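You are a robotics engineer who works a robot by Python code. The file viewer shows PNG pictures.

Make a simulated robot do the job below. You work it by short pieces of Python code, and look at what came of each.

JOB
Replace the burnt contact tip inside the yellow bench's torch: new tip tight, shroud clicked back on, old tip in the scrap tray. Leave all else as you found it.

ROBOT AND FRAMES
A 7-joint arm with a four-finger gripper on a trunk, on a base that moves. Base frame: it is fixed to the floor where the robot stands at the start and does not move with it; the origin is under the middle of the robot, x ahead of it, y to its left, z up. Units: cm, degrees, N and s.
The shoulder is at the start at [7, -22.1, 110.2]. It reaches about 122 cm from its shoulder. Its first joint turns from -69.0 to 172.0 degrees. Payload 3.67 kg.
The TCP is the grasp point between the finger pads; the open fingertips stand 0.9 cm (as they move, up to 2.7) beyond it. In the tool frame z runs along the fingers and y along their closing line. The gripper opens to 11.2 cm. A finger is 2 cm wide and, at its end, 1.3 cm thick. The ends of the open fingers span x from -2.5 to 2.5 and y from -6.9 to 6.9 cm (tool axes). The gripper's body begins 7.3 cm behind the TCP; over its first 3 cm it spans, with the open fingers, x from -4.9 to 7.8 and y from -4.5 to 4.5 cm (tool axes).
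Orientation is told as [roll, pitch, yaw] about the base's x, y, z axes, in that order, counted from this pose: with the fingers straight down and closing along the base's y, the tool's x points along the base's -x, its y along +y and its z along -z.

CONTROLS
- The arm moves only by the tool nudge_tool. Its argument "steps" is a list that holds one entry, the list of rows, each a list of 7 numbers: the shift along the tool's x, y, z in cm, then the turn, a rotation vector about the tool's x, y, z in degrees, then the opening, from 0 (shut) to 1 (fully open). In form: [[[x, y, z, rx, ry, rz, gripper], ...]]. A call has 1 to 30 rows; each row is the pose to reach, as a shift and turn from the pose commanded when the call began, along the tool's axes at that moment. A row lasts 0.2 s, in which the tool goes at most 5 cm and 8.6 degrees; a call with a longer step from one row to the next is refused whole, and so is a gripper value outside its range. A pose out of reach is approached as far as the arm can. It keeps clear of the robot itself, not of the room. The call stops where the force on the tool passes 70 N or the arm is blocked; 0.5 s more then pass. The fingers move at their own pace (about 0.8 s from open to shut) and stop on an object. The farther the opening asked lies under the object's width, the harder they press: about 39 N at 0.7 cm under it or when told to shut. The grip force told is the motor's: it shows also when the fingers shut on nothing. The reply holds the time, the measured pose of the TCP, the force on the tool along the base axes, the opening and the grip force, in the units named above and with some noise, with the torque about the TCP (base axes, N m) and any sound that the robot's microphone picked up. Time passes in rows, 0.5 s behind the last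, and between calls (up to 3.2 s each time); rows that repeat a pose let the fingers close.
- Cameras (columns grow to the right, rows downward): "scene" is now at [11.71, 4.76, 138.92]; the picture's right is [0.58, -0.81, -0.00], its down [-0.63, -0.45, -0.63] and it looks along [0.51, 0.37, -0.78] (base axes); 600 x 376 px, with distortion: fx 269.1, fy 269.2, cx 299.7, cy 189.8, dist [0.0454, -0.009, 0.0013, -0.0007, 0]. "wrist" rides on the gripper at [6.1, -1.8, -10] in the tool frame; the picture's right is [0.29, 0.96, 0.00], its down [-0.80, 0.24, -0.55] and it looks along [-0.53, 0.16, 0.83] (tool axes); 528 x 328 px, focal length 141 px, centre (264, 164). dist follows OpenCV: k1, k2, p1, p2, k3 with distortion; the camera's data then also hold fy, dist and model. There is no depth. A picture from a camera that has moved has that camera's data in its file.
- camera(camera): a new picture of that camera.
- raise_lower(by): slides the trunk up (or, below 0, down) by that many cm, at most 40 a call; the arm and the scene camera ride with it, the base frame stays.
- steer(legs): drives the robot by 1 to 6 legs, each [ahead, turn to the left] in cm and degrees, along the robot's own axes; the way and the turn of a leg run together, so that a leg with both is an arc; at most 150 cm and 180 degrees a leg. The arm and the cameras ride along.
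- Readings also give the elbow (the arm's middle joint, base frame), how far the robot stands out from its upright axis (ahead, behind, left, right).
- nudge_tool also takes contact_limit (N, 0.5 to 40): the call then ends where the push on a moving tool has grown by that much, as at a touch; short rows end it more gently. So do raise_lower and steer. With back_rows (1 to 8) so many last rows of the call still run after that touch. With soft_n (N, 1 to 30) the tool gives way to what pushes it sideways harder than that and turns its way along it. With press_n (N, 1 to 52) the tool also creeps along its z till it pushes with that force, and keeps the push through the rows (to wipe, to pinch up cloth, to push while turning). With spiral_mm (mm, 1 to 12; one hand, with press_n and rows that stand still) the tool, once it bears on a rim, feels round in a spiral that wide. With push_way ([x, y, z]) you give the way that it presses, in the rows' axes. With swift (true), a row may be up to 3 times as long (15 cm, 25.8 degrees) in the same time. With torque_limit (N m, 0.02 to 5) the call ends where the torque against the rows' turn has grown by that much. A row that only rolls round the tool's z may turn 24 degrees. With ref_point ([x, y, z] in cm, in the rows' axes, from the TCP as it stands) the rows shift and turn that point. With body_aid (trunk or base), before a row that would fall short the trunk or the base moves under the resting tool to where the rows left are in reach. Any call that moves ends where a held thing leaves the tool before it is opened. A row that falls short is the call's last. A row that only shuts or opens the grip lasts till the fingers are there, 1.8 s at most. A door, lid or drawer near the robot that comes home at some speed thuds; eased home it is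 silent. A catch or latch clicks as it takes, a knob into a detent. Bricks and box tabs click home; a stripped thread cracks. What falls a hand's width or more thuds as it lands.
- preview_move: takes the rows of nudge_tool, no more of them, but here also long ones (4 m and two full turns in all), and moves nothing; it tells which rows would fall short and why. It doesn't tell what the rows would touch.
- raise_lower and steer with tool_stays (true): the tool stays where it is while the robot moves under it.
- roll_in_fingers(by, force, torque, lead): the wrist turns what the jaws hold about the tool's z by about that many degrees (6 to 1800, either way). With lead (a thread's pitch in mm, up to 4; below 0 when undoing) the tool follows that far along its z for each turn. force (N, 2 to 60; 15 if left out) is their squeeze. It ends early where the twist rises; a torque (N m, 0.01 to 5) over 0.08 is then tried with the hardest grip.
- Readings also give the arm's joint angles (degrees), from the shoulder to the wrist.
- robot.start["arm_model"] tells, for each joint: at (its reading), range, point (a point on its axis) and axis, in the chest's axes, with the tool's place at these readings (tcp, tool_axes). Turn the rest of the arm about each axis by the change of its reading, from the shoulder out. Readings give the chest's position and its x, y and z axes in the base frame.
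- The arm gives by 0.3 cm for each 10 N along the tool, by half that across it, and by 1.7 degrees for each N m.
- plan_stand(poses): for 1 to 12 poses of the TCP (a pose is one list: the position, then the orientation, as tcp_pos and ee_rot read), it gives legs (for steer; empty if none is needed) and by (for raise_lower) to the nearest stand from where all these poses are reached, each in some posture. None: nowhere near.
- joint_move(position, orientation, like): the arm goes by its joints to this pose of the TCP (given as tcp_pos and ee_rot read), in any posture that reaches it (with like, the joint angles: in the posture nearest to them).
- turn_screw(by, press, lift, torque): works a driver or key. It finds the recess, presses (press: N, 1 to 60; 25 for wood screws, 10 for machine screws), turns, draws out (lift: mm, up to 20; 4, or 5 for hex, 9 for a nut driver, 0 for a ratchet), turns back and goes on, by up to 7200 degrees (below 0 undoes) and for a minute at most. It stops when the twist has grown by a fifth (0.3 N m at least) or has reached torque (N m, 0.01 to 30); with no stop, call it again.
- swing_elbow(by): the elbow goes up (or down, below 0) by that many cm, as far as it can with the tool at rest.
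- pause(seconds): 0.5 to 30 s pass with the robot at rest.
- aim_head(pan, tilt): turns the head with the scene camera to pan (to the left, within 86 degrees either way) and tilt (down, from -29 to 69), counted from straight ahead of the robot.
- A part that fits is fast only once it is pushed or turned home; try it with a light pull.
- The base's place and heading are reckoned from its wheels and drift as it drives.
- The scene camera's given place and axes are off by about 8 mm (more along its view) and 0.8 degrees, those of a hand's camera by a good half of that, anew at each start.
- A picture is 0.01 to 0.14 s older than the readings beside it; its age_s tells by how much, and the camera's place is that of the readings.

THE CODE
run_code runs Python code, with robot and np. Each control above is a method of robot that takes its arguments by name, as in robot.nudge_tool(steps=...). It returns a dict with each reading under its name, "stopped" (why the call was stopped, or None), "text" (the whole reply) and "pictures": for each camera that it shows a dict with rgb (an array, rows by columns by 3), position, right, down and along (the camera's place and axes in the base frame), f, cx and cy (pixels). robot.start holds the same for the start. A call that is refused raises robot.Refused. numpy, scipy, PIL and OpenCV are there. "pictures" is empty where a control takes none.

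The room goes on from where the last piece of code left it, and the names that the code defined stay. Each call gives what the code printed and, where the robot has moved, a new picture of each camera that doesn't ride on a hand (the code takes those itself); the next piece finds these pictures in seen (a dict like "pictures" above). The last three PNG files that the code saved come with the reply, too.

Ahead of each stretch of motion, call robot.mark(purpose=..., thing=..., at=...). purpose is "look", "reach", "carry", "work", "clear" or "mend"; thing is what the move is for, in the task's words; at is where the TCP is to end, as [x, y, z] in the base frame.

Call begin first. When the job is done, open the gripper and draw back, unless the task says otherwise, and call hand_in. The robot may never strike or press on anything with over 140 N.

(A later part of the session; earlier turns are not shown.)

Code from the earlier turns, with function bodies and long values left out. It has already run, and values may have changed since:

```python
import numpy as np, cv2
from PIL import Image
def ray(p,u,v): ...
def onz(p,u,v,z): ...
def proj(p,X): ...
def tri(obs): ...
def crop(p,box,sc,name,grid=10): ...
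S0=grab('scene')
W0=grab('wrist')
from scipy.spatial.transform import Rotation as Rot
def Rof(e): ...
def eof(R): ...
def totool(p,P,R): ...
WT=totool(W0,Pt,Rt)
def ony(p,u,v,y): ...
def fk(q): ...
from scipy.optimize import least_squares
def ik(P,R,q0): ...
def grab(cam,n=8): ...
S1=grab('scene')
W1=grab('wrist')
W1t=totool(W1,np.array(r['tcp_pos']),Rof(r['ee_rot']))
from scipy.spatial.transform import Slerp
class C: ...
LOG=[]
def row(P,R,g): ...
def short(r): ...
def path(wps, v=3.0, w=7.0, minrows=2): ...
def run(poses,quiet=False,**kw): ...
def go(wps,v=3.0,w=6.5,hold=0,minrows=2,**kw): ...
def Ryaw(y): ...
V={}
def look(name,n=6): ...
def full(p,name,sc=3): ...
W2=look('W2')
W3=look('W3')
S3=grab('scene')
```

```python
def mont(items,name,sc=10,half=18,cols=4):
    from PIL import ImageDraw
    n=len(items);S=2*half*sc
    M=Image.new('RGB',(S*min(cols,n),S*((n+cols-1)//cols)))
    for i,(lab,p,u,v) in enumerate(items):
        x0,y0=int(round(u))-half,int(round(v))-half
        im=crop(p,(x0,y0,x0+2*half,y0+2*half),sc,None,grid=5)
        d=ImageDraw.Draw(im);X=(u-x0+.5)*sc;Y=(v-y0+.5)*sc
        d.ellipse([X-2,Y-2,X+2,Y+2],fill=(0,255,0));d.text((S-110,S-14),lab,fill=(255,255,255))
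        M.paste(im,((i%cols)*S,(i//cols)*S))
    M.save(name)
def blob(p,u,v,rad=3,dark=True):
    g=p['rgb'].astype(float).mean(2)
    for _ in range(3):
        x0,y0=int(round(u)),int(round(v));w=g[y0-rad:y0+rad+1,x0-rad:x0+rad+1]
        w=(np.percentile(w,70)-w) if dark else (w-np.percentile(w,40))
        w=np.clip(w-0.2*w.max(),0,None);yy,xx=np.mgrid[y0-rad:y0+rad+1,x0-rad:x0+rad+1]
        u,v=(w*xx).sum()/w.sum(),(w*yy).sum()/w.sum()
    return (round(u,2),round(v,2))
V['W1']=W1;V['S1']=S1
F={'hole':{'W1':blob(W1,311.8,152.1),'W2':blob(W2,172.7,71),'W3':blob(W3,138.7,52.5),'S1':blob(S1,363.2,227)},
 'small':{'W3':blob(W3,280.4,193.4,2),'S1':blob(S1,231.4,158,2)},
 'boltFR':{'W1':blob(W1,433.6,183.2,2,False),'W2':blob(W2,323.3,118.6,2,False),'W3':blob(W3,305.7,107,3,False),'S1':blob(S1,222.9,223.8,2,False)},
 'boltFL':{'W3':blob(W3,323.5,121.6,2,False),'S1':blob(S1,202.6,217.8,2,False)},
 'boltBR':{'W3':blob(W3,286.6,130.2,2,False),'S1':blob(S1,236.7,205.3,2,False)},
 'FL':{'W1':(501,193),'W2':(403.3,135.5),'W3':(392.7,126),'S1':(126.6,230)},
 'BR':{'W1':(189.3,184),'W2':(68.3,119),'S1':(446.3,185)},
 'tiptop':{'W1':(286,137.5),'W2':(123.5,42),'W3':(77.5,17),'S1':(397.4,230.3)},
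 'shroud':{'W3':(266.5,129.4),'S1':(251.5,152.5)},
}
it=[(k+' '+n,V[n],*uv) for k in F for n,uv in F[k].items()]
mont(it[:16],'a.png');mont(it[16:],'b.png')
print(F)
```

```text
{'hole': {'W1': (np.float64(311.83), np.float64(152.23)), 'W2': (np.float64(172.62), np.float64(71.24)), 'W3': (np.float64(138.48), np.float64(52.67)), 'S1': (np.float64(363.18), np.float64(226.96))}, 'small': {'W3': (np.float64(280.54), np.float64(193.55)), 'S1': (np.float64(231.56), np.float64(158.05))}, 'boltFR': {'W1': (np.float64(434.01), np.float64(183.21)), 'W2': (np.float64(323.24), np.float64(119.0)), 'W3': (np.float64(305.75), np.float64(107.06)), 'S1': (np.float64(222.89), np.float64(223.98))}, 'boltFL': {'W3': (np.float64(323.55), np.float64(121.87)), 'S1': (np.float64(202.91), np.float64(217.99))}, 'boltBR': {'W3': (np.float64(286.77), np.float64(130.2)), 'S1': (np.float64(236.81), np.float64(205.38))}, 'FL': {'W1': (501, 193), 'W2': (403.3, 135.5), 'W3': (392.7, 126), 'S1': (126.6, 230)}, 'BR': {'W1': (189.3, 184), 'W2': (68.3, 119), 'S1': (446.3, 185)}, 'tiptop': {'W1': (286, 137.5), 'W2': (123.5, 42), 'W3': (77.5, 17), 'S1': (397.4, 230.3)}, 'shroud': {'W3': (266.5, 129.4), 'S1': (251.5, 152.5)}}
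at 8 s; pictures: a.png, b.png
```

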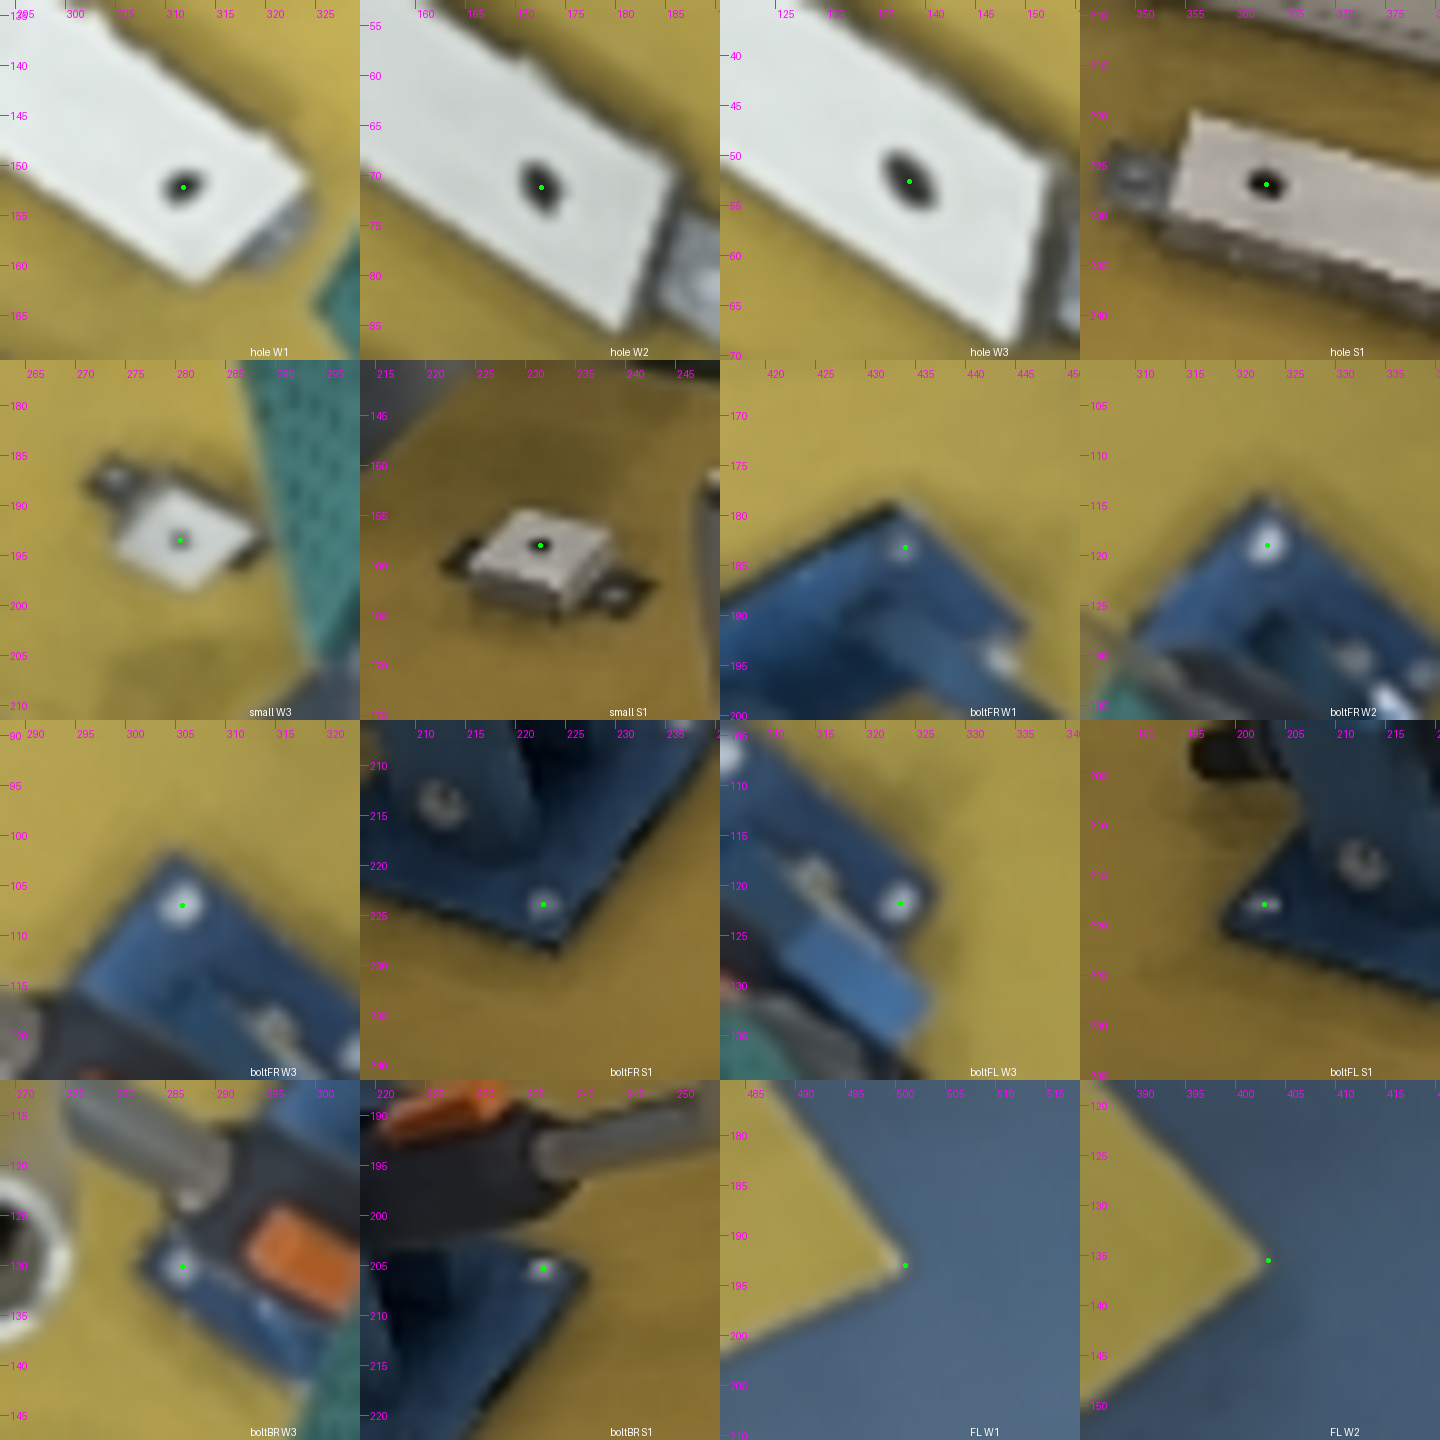

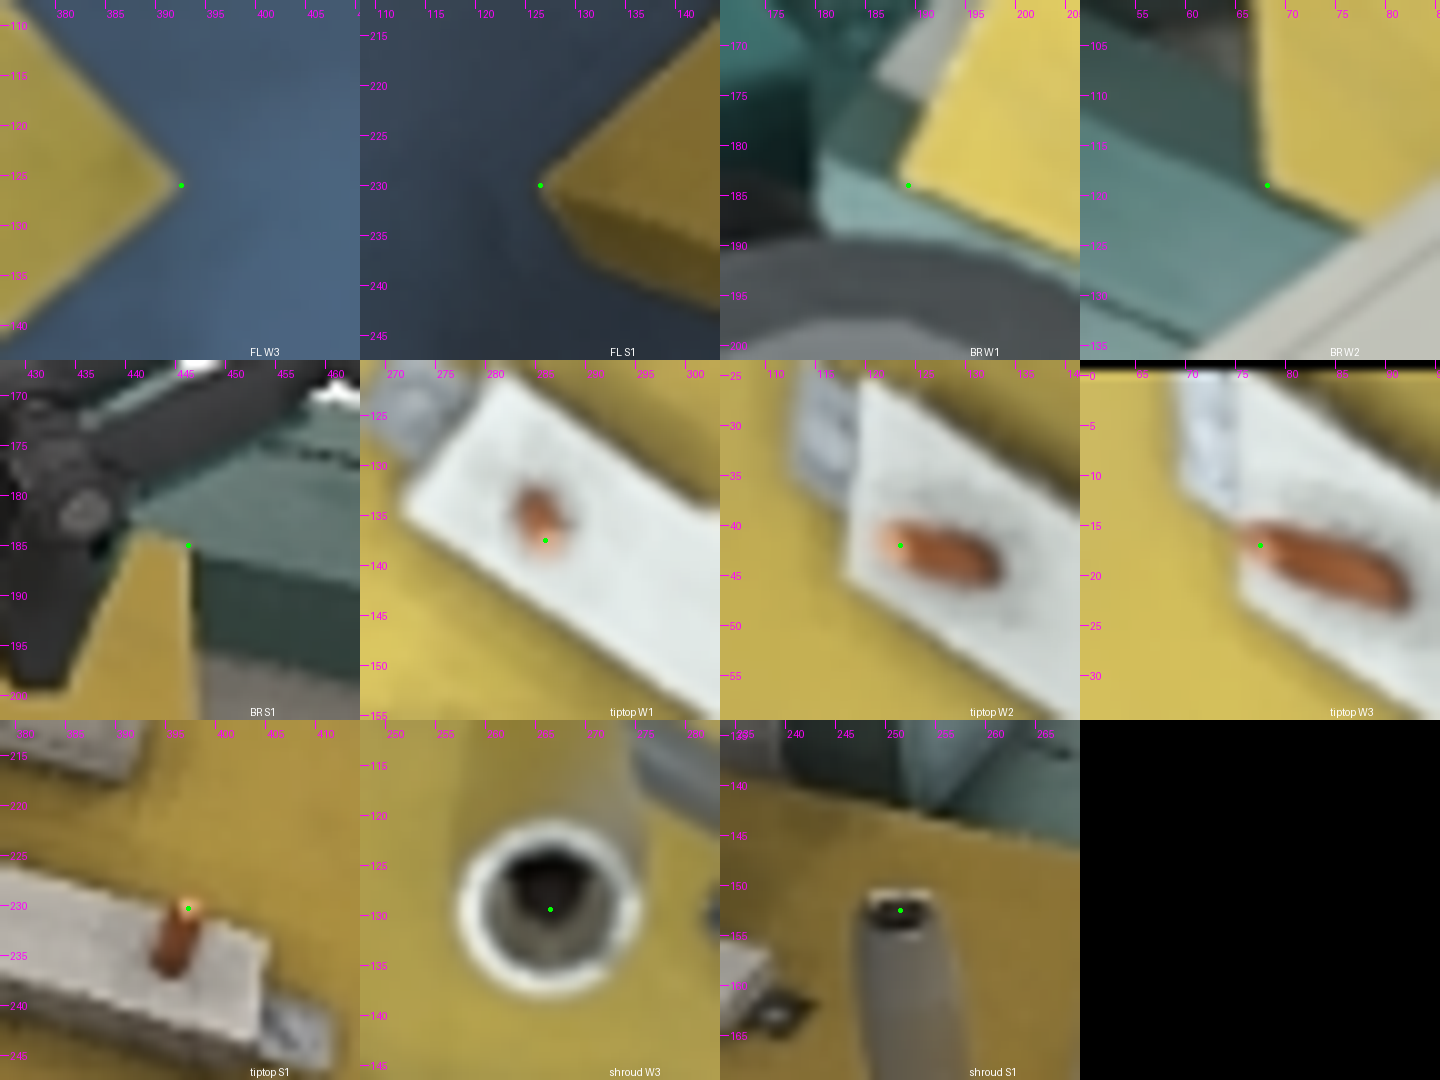

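```python
def camR(p):
    M=np.array([p['right'],p['down'],p['along']]).T;U,_,Vt=np.linalg.svd(M);return U@Vt
MP=np.array([6.13,-1.82,-9.97])
MR=Rot.from_matrix([camR(t) for t in [WT,W1t,totool(W2,W2['tcp'],W2['R']),totool(W3,W3['tcp'],W3['R'])]]).mean().as_matrix()
def toolpose(p):
    R=camR(p)@MR.T;return np.array(p['position'])-R@MP,R
for n in ['W1','W2','W3']:
    P,R=toolpose(V[n]);print(n,P,eof(R))
def corr(p,x):
    q=dict(p);R=camR(p);q['position']=np.array(p['position'])+R@x[:3]
    R2=R@Rot.from_rotvec(np.radians(x[3:6])).as_matrix();q['right'],q['down'],q['along']=R2.T
    return q
WN=dict(f=140.7,cx=264.,cy=164.,position=MP,right=MR[:,0],down=MR[:,1],along=MR[:,2])
# pads: (opening, side, xcode, tip/root, u, v)
PAD=[(11.21,1,2,0,337,145.5),(11.21,1,1,0,324.5,164),(11.21,1,2,1,371,181),(11.21,1,1,1,351.5,201.5),(11.21,1,-1,0,319,173),(11.21,1,-2,0,309.5,187.5),(11.21,1,-1,1,341.5,211.5),(11.21,1,-2,1,326.5,228),
(11.21,-1,2,0,199,105),(11.21,-1,1,0,198,129.5),(11.21,-1,2,1,158.5,124),(11.21,-1,-1,0,197,142),(11.21,-1,-2,0,196.5,159.5),
(6.18,1,2,0,306.5,131),(6.18,1,1,0,296.5,149),(6.18,1,2,1,324,157.5),(6.18,1,1,1,310.5,178),(6.18,1,-1,0,292,158.5),(6.18,1,-2,0,285.5,172.5),(6.18,1,-1,1,304,189),(6.18,1,-2,1,294,205.5),(6.18,-1,2,0,236.5,110.3),(6.18,-1,1,0,232.7,131),(6.18,-1,2,1,219,126.5),(6.18,-1,-1,0,230.3,142)]
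F['BR']['W1']=(188.5,183.8);F['shroud']['W3']=(266.4,129.5);F['tiptop']['W2']=(122.5,41.8);F['tiptop']['W3']=(77,17)
def BA(verbose=True):
    names=list(F);ops=sorted({a[0] for a in PAD})
    X0=[tri([(V[n],*uv) for n,uv in F[k].items()])[0] for k in names]
    x0=np.r_[np.zeros(12),2.45,0.55,4.5,0,0,0,0,[0.9 if o>11 else 2.3 for o in ops],np.ravel(X0)]
    def res(x,det=False):
        out=[x[:3]/0.3,x[3:6]/0.35,x[6:9]/0.6,x[9:12]/0.6,[x[15]/0.1,x[16]/0.5,x[17]/0.5,x[18]/0.01]];D={}
        w=corr(WN,x[:6]);zs=dict(zip(ops,x[19:19+len(ops)]));out.append([(zs[11.21]-0.87)/0.08])
        for o,sd,xc,rt,u,v in PAD:
            X=[np.sign(xc)*(x[12] if abs(xc)==2 else x[13]),sd*(o/2+x[15]),zs[o]-rt*x[14]]
            e=proj(w,X)-[u,v]+x[16:18]*0;out.append(e/0.7);D[(o,sd,xc,rt)]=e
        Xs=x[19+len(ops):].reshape(-1,3)
        for k,X in zip(names,Xs):
            for n,uv in F[k].items():
                e=proj(corr(V[n],x[:6] if n[0]=='W' else x[6:12]),X)-uv;out.append(e/0.5);D[(k,n)]=e
        if det: return D,dict(zip(names,Xs)),zs
        return np.concatenate(out)
    r=least_squares(res,x0,loss='soft_l1');D,Xs,zs=res(r.x,True)
    if verbose:
        print('wrist',r.x[:6],'scene',r.x[6:12],'pad',r.x[12:16],zs,'cost',r.cost)
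        for k,e in D.items():
            if np.abs(e).max()>0.8: print(k,e)
        for k,X in Xs.items(): print(k,X)
    return r.x[:6],r.x[6:12],Xs
XW,XS,XF=BA()
print(corr(WN,XW)['position'])
```

```text
W1 [ 64.865   7.537 101.951] [ 0.052  0.004 34.617]
W2 [ 48.446  43.132 110.31 ] [-0.18   0.231 35.194]
W3 [ 45.947  49.417 109.334] [-0.17   0.285 35.192]
wrist [-0.081  0.37   0.007  0.454  0.113 -0.093] scene [-0.159  0.306 -0.484 -0.443  0.115 -0.078] pad [2.497 0.567 4.652 0.2  ] {6.18: np.float64(2.4515047663665603), 11.21: np.float64(0.8796138934158328)} cost 23.846506592748067
(11.21, 1, 1, 0) [ 0.832 -0.274]
(11.21, 1, -1, 1) [-0.415  1.245]
(11.21, -1, 2, 1) [0.956 0.049]
(6.18, 1, 1, 0) [0.873 0.07 ]
(6.18, 1, 2, 1) [-0.27  -0.971]
(6.18, 1, -1, 0) [ 0.878 -0.157]
(6.18, -1, 2, 1) [3.897 1.582]
hole [62.189 24.41  79.564]
small [61.203 79.392 80.291]
boltFR [38.159 57.653 79.377]
boltFL [36.121 64.368 79.17 ]
boltBR [45.694 59.873 79.588]
FL [20.366 78.462 78.389]
BR [98.944 11.193 77.42 ]
tiptop [64.904 15.793 81.915]
shroud [ 45.311  48.957 104.387]
[  5.808  -1.808 -10.169]
at 8 s; pictures: none, as the robot has not moved
```

```python
go([([45.4,48.95,107],Ryaw(35),0.5),([45.35,48.93,101.2],Ryaw(35),0.42)],v=2.0)
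W4=look('W4');crop(W4,(200,90,340,230),9,'b.png')
S4=grab('scene');crop(S4,(215,120,295,205),11,'c.png')
print(toolpose(W4)[0],eof(toolpose(W4)[1]))
```

```text
time_s: 9.6 | tcp_pos: [45.25, 48.85, 101.33] | ee_rot: [-0.1, 0.1, 35.2] | contact_force: [0.5, 0.1, -0.1] | moment: [0.03, 0.03, -0.01] | grip_width: 4.65 | gripper_force: 0.0 | joint angles: [150.2, -12.3, 32.0, 99.9, -8.3, -49.0, 38.4] | joints allow a turn about the tool's z of: [10.0, -250.0]
cmd [ 45.35  48.93 101.2 ] [ 0.  0. 35.] stopped None
W4 cam in tool [ 6.11  -1.802 -9.946] [-0.53   0.161  0.832]
[ 45.236  48.873 101.297] [-0.113  0.186 35.306]
at 10 s; pictures: scene, b.png, c.png
```

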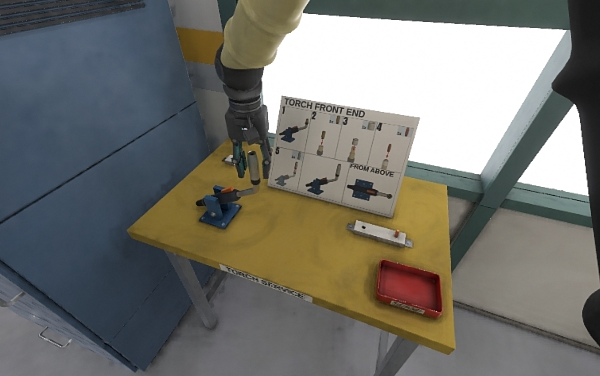

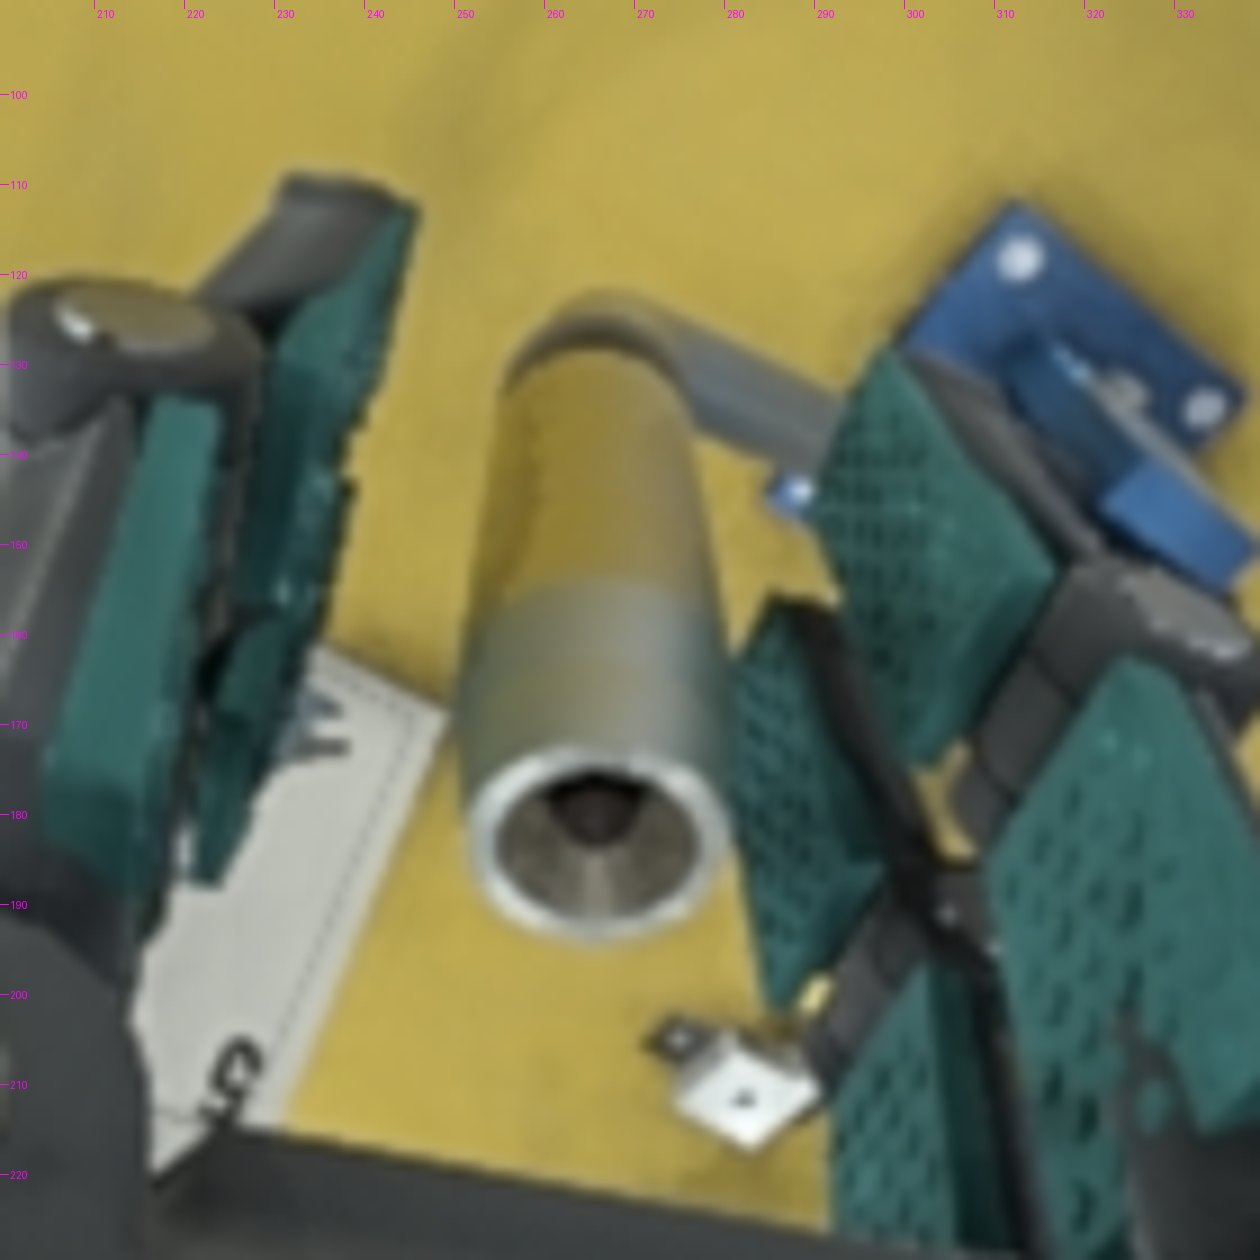

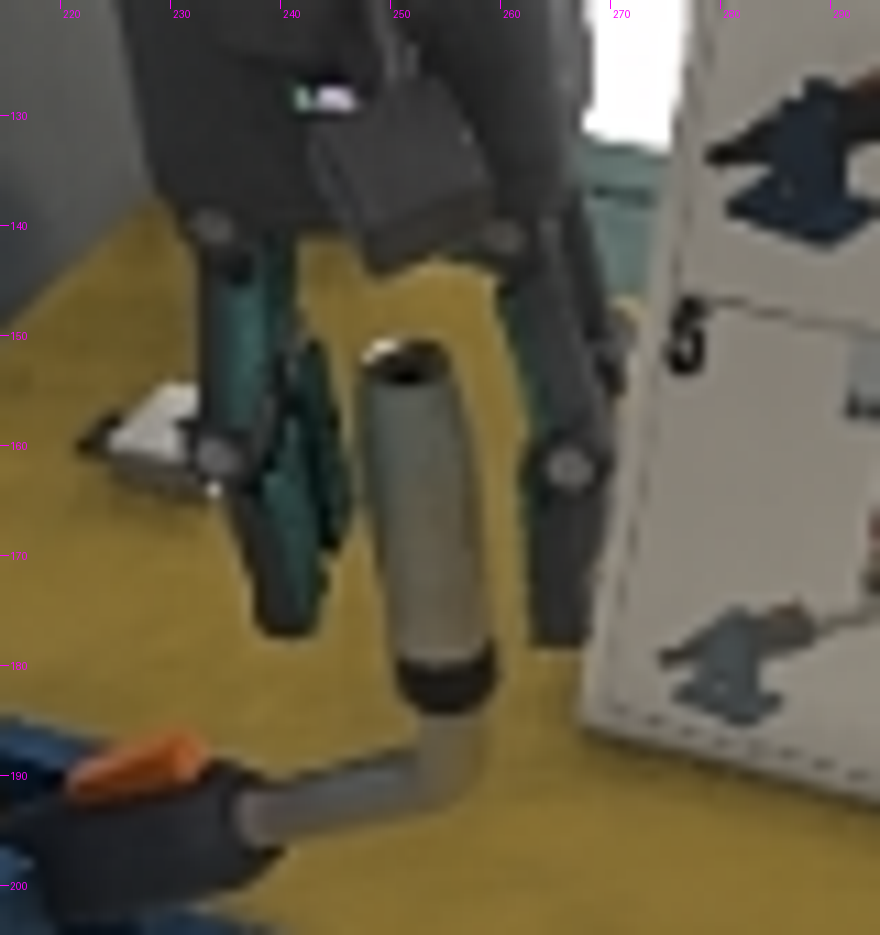

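```python
PAD=[a for a in PAD if a[:4]!=(6.18,-1,2,1)]
PAD+=[(4.68,1,2,0,297.7,127.5),(4.68,1,1,0,289.3,146),(4.68,1,2,1,312.5,153),(4.68,1,1,1,300.5,174.5),(4.68,1,-1,0,285.3,156),(4.68,1,-2,1,285.5,202),(4.68,-1,2,0,246.3,112),(4.68,-1,1,0,241.7,133),(4.68,-1,-1,0,239,143.5)]
F['shroud']['W4']=(265.9,183.5);F['small']['W4']=blob(W4,282.2,211.6,2);F['boltFR']['W4']=blob(W4,312.8,118.3,3,False);F['boltFL']['W4']=blob(W4,333.4,135,3,False)
XW,XS,XF=BA()
def cw(p): return corr(p,XW)
def cs(p): return corr(p,XS)
def overlay(p,box,sc,name,rings=[],pts=[],R=np.eye(3)):
    from PIL import ImageDraw
    im=crop(p,box,sc,None);d=ImageDraw.Draw(im)
    f=lambda X:tuple((proj(p,X)-box[:2]+0.5)*sc)
    for c,rad in rings:
        d.line([f(np.array(c)+rad*(R[:,0]*np.cos(t)+R[:,1]*np.sin(t))) for t in np.linspace(0,2*np.pi,40)],fill=(255,0,0))
    for X in pts:
        a,b=f(X);d.ellipse([a-2,b-2,a+2,b+2],fill=(0,255,0))
    if name: im.save(name)
    return im
T=XF['shroud'];P,R=toolpose(W4);print('shroud in tool',R.T@(T-P))
rg=[(T,1.0),(T,0.8),(T-[0,0,2.5],1.2),(T-[0,0,8],1.2)]
overlay(cw(W4),(220,100,320,210),10,'a.png',rg);overlay(cw(W3),(230,90,310,150),12,'b.png',rg);overlay(cs(S4),(225,135,280,195),16,'c.png',rg)
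```

```text
wrist [-0.141  0.351  0.179  0.423  0.305 -0.033] scene [-0.22   0.275 -0.233 -0.508  0.083  0.035] pad [2.455 0.566 4.583 0.113] {4.68: np.float64(2.5687454373374385), 6.18: np.float64(2.3902523176000385), 11.21: np.float64(0.8691277766956367)} cost 22.845921678347125
(11.21, 1, 1, 0) [ 0.936 -0.387]
(11.21, 1, -2, 0) [ 0.803 -0.575]
(11.21, 1, -1, 1) [-0.234  1.164]
(11.21, -1, 2, 1) [1.627 0.321]
(6.18, 1, 2, 1) [-0.335 -0.822]
(6.18, 1, -1, 1) [-0.829  0.686]
(6.18, 1, -2, 1) [-0.81   0.263]
(4.68, 1, 2, 0) [0.146 0.921]
(4.68, 1, -2, 1) [-1.035  0.304]
('BR', 'W1') [ 0.148 -0.929]
hole [62.186 24.575 79.363]
small [61.176 79.551 80.069]
boltFR [38.165 57.706 79.418]
boltFL [36.107 64.424 79.169]
boltBR [45.681 59.978 79.515]
FL [20.412 78.388 78.574]
BR [99.077 11.338 77.004]
tiptop [64.921 15.953 81.666]
shroud [ 45.32   49.049 104.255]
shroud in tool [-0.161  0.088 -2.959]
at 10 s; pictures: a.png, b.png, c.png
```

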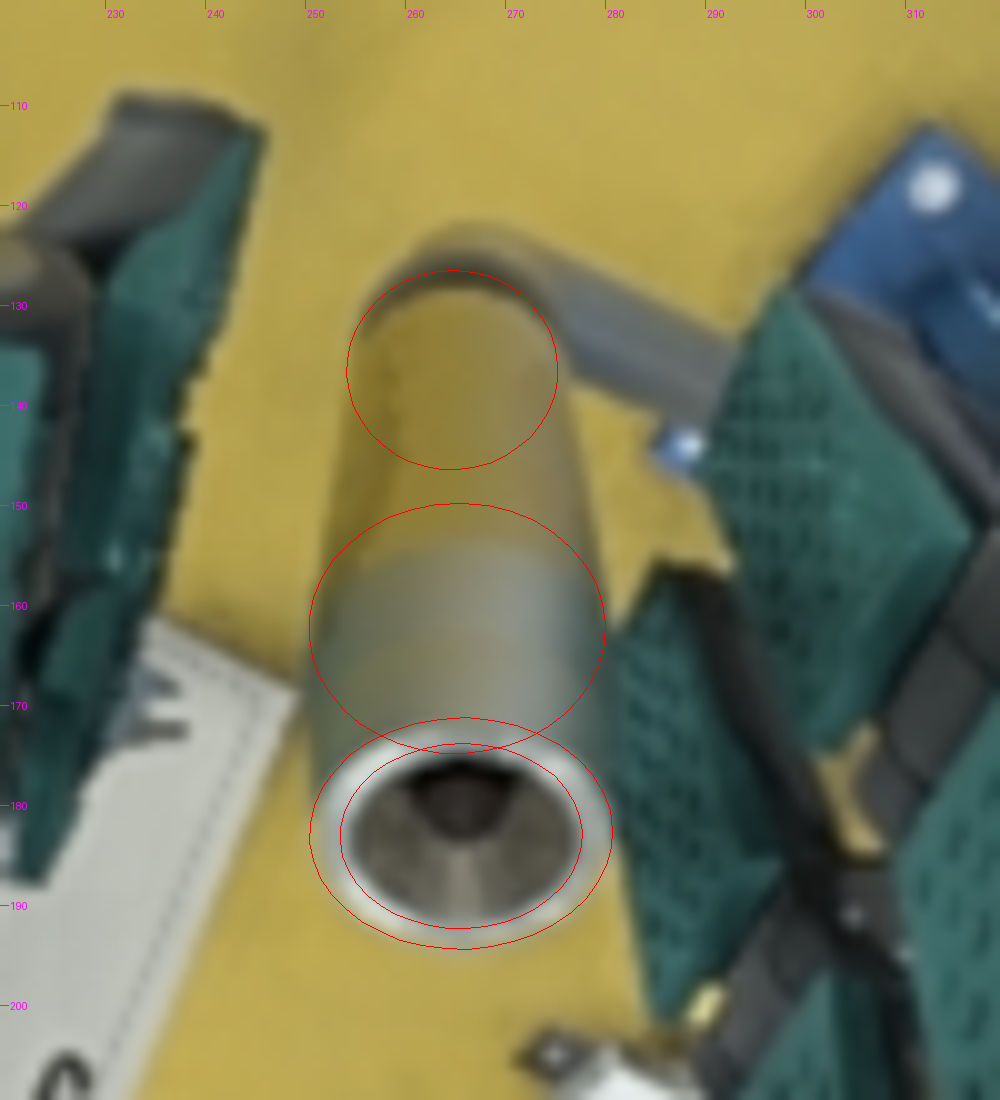

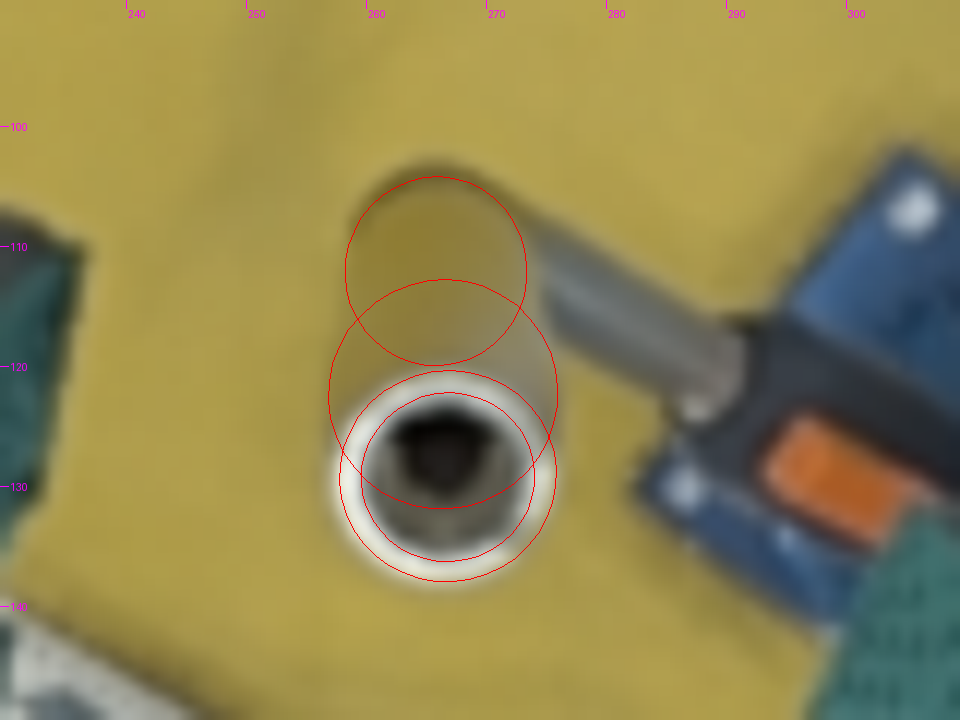

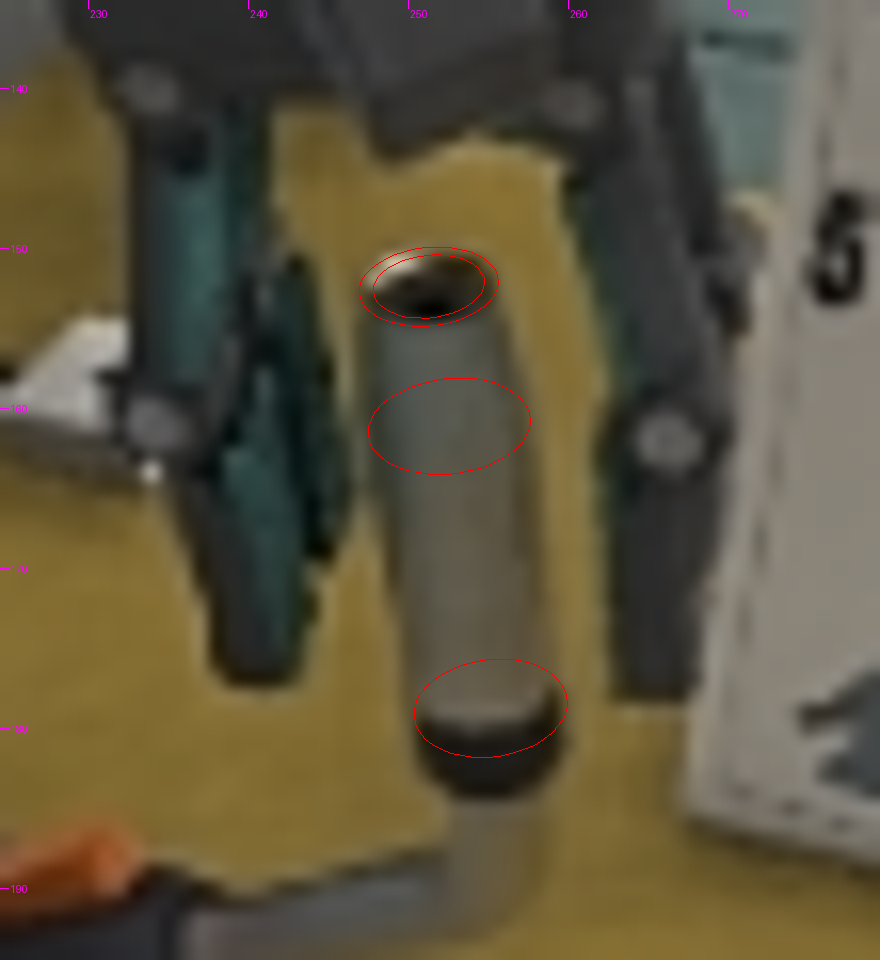

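```python
tgt=C.P+np.array([45.32,49.09,100.8])-toolpose(W4)[0]
run([(tgt,C.R,0.36),(tgt,C.R,0.3),(tgt,C.R,0.2),(tgt,C.R,0.0),(tgt,C.R,0.0),(tgt,C.R,0.0)])
W5=look('W5');crop(W5,(200,90,340,230),9,'b.png')
print(toolpose(W5)[0],eof(toolpose(W5)[1]))
```

```text
time_s: 11.5 | tcp_pos: [45.39, 49.14, 100.75] | ee_rot: [-0.1, -0.2, 35.3] | contact_force: [2.1, 1.4, -0.8] | mean force: [1.21, 0.92, 0.14] | moment: [0.03, -0.03, 0.0] | grip_width: 2.21 | gripper_force: 35.3 | joint angles: [149.8, -12.6, 31.8, 99.7, -8.3, -48.5, 38.4] | joints allow a turn about the tool's z of: [0.0, -250.0]
cmd [ 45.434  49.147 100.703] [ 0.  0. 35.] stopped None
W5 cam in tool [  6.054  -1.661 -10.028] [-0.53   0.158  0.833]
[ 45.354  49.284 100.791] [-0.217 -0.074 35.293]
at 12 s; pictures: scene, b.png
```

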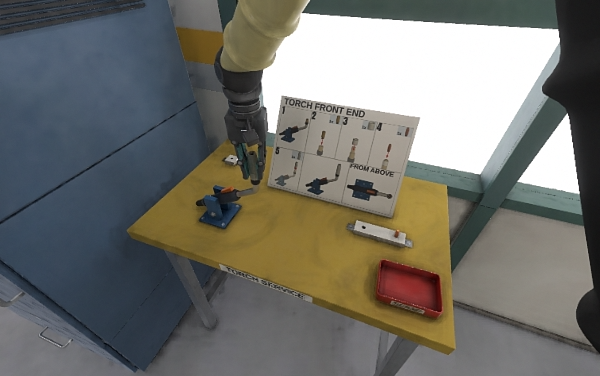

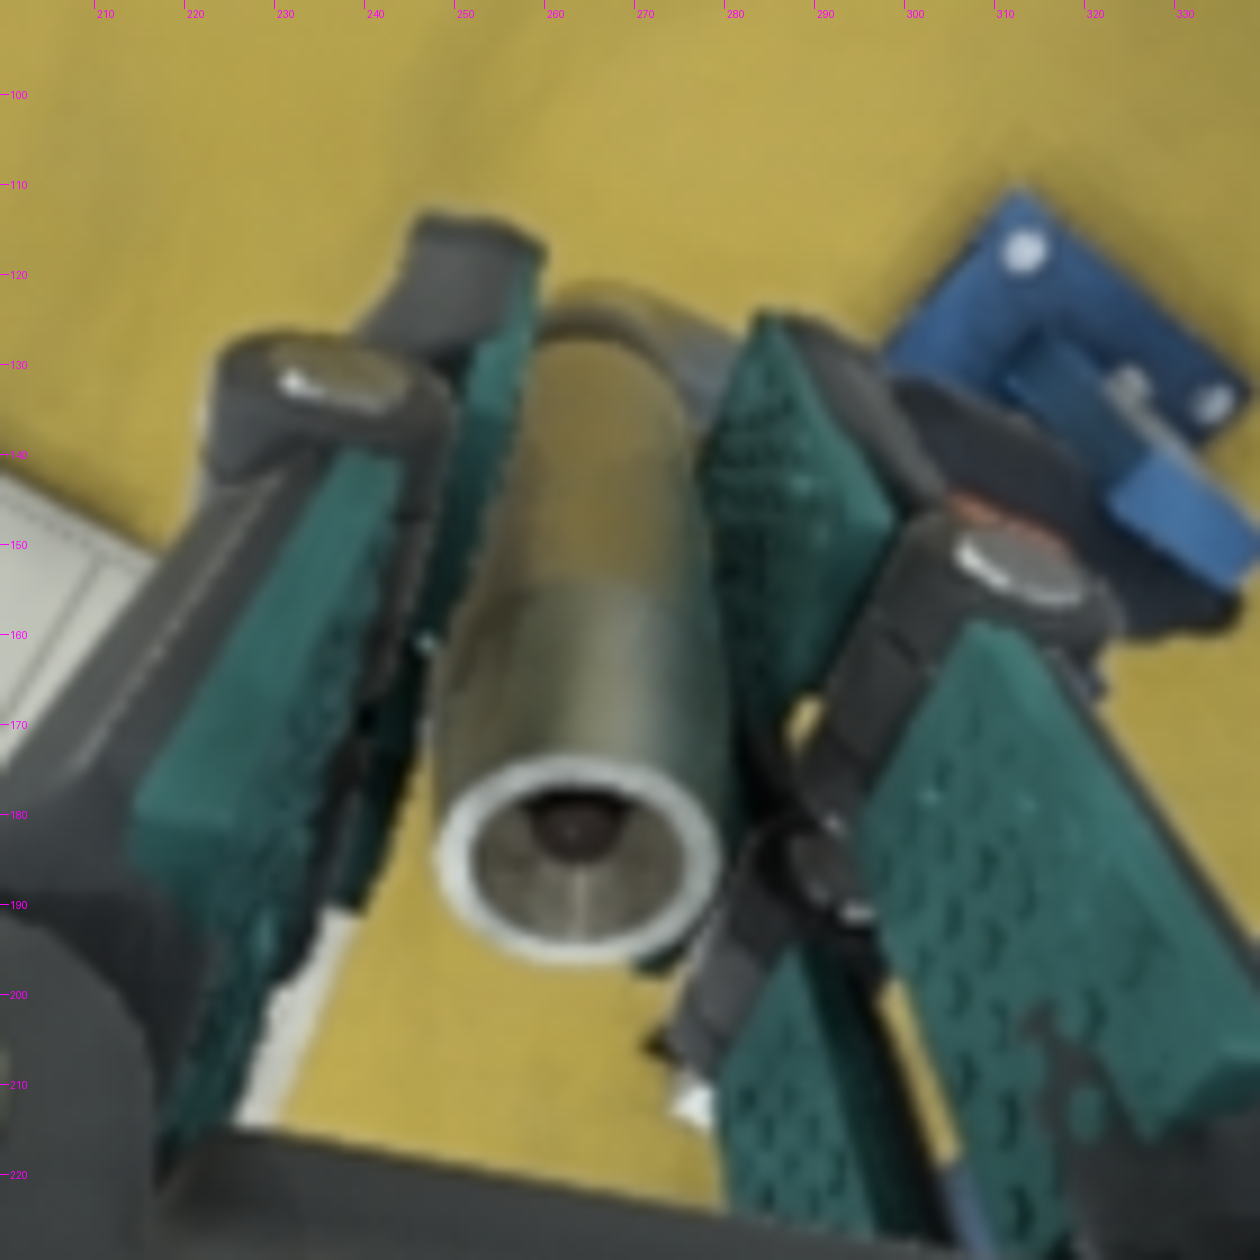

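```python
SH_P=C.P.copy();SH_R=C.R.copy()
robot.mark(purpose='work',thing='shroud',at=[45.4,49.15,110])
zs=[0.25,0.5,0.8,1.1,1.5,2,2.5,3,3.5,4,4.5,5,5.5,6,6.5,7,7.5,8,8.5,9,9.3]
run([(SH_P+[0,0,z],SH_R,0.0) for z in zs],contact_limit=38)
W6=look('W6');crop(W6,(200,70,340,230),8,'b.png')
S6=grab('scene');crop(S6,(215,100,295,205),11,'c.png')
```

```text
time_s: 16.2 | tcp_pos: [45.37, 49.16, 109.88] | ee_rot: [-0.1, 0.0, 35.2] | contact_force: [0.4, 0.1, -1.5] | moment: [-0.02, 0.03, 0.0] | grip_width: 2.21 | gripper_force: 35.5 | joint angles: [154.4, -9.7, 33.8, 96.1, -8.0, -57.7, 38.1] | joints allow a turn about the tool's z of: [20.0, -250.0] | heard: pop
cmd [ 45.434  49.147 110.003] [ 0.  0. 35.] stopped None
W6 cam in tool [  6.085  -1.844 -10.057] [-0.531  0.159  0.833]
at 16 s; pictures: scene, b.png, c.png
```

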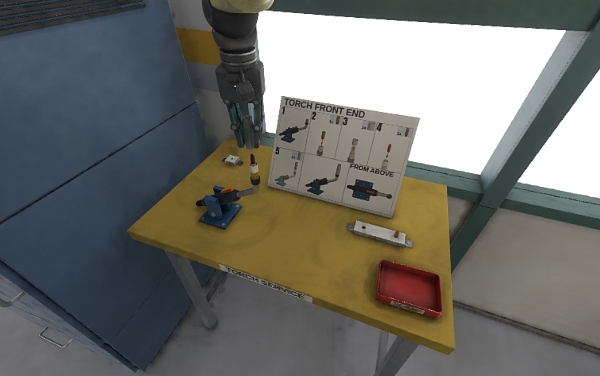

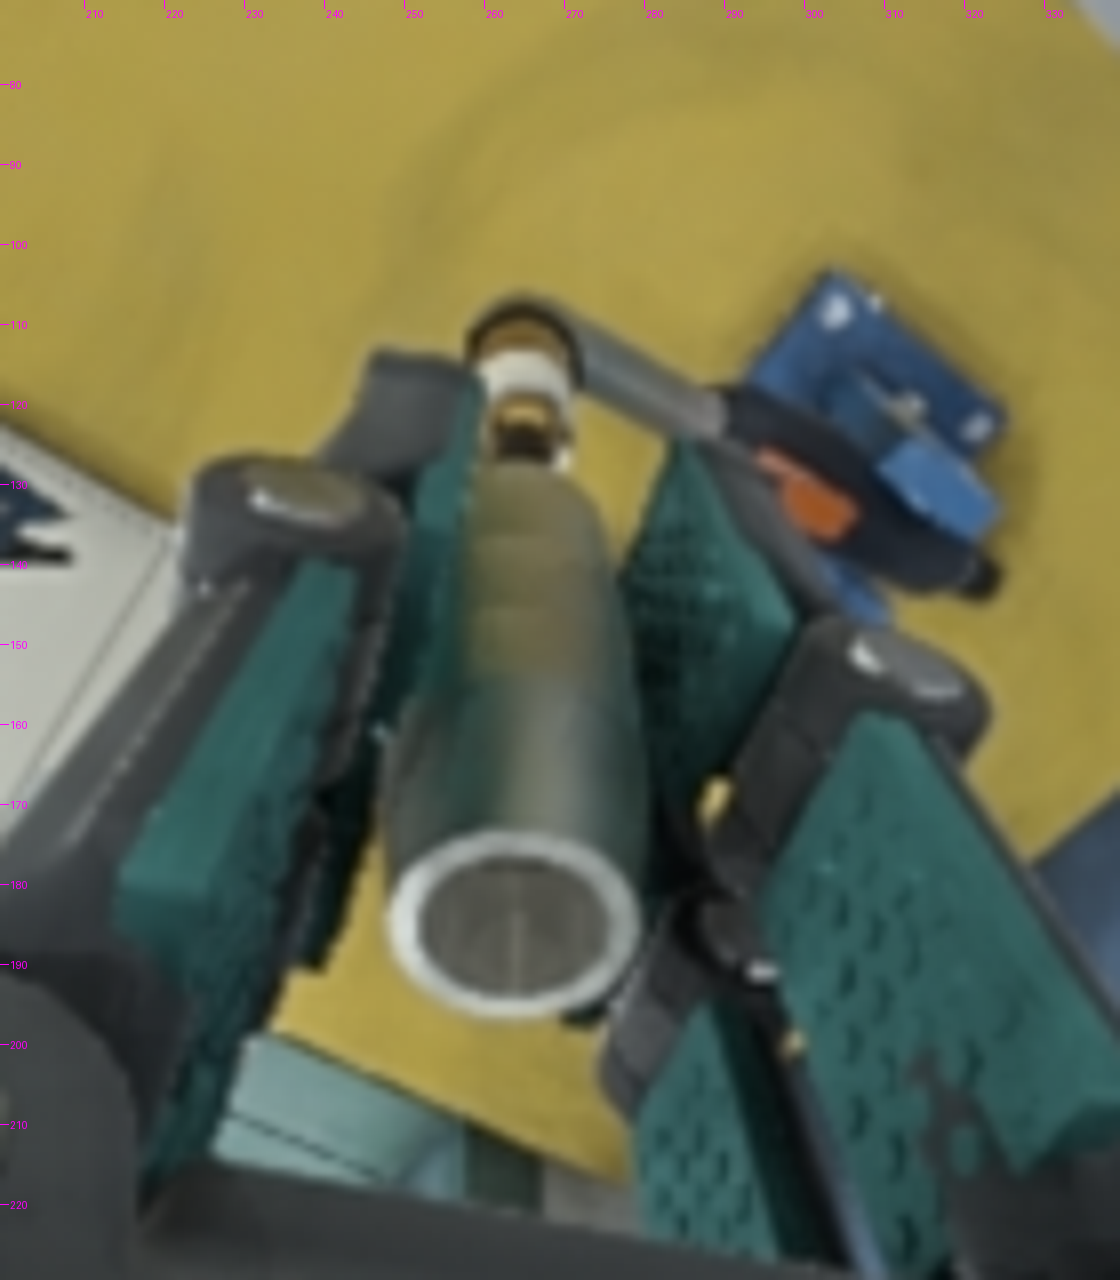

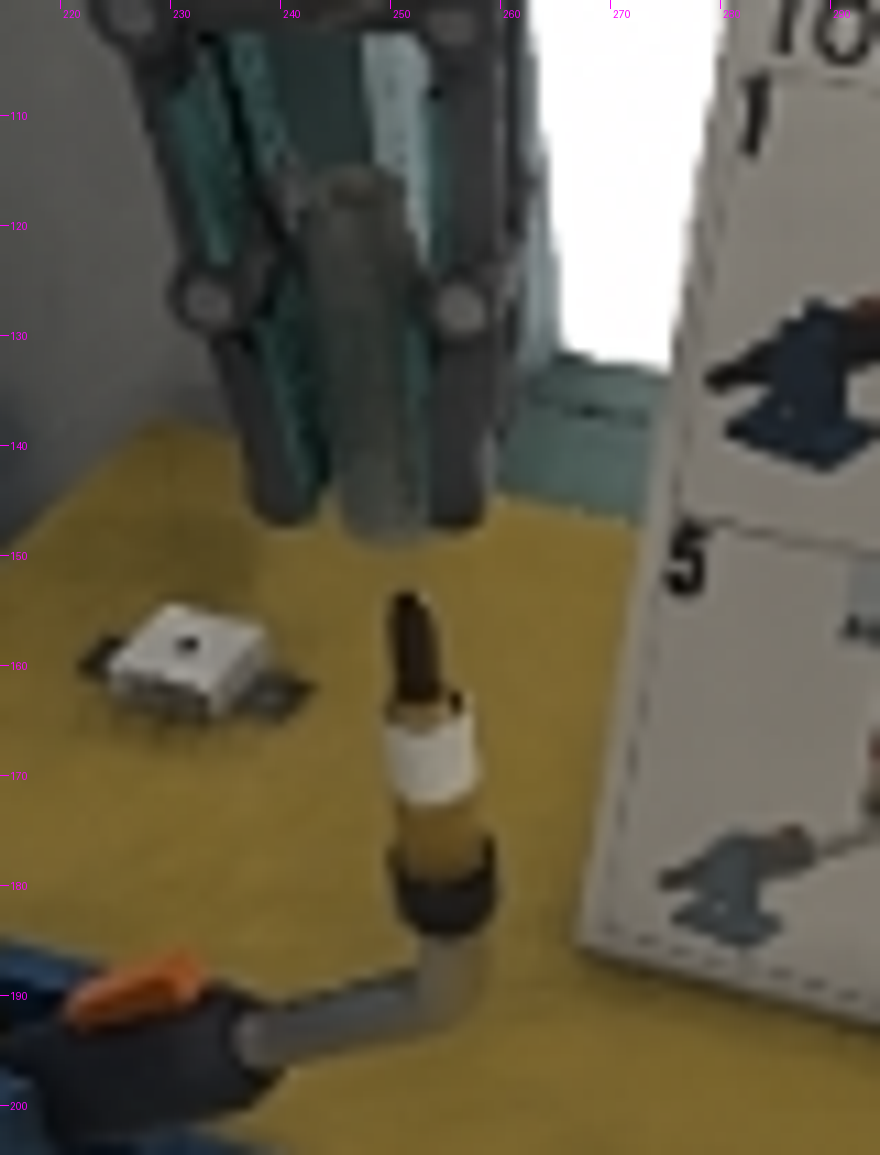

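```python
robot.mark(purpose='carry',thing='shroud',at=[51,32,82])
go([([47,44,109.8],None,0),([50.3,34,101],None,0),([51,32,92],None,0),([51,32,84.2],None,0)],v=3.6)
P0=C.P.copy()
run([(P0-[0,0,0.25*k],C.R,0.0) for k in range(1,15)],contact_limit=3)
W7=look('W7');full(W7,'b.png')
S7=grab('scene');crop(S7,(270,170,360,265),11,'c.png')
```

```text
time_s: 19.3 | tcp_pos: [50.92, 31.86, 84.13] | ee_rot: [-0.1, 0.0, 35.2] | contact_force: [-0.1, 0.0, -0.6] | moment: [0.02, 0.01, 0.02] | grip_width: 2.21 | gripper_force: 35.7 | joint angles: [142.6, -7.2, 19.5, 119.7, -16.2, -23.6, 34.0] | joints allow a turn about the tool's z of: [50.0, -250.0]
cmd [51.  32.  84.2] [ 0.  0. 35.] stopped None
time_s: 21.9 | tcp_pos: [51.0, 32.08, 81.94] | ee_rot: [-0.1, -0.1, 35.2] | contact_force: [0.4, 0.4, 1.0] | moment: [0.04, 0.02, -0.01] | grip_width: 2.21 | gripper_force: 36.2 | joint angles: [140.4, -8.3, 18.7, 119.2, -16.2, -21.6, 34.1] | joints allow a turn about the tool's z of: [40.0, -250.0] | stopped in row 11: the force on the tool changed by as much as was asked; the commanded pose now lies on the row's line, as far along as the tool got
cmd [51.   32.08 81.94] [-0.1 -0.1 35.2] stopped stopped in row 11: the force on the tool changed by as much as was asked; the commanded pose now lies on the row's line, as far along as the tool got
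W7 cam in tool [  6.147  -1.886 -10.027] [-0.531  0.158  0.833]
at 22 s; pictures: scene, b.png, c.png
```

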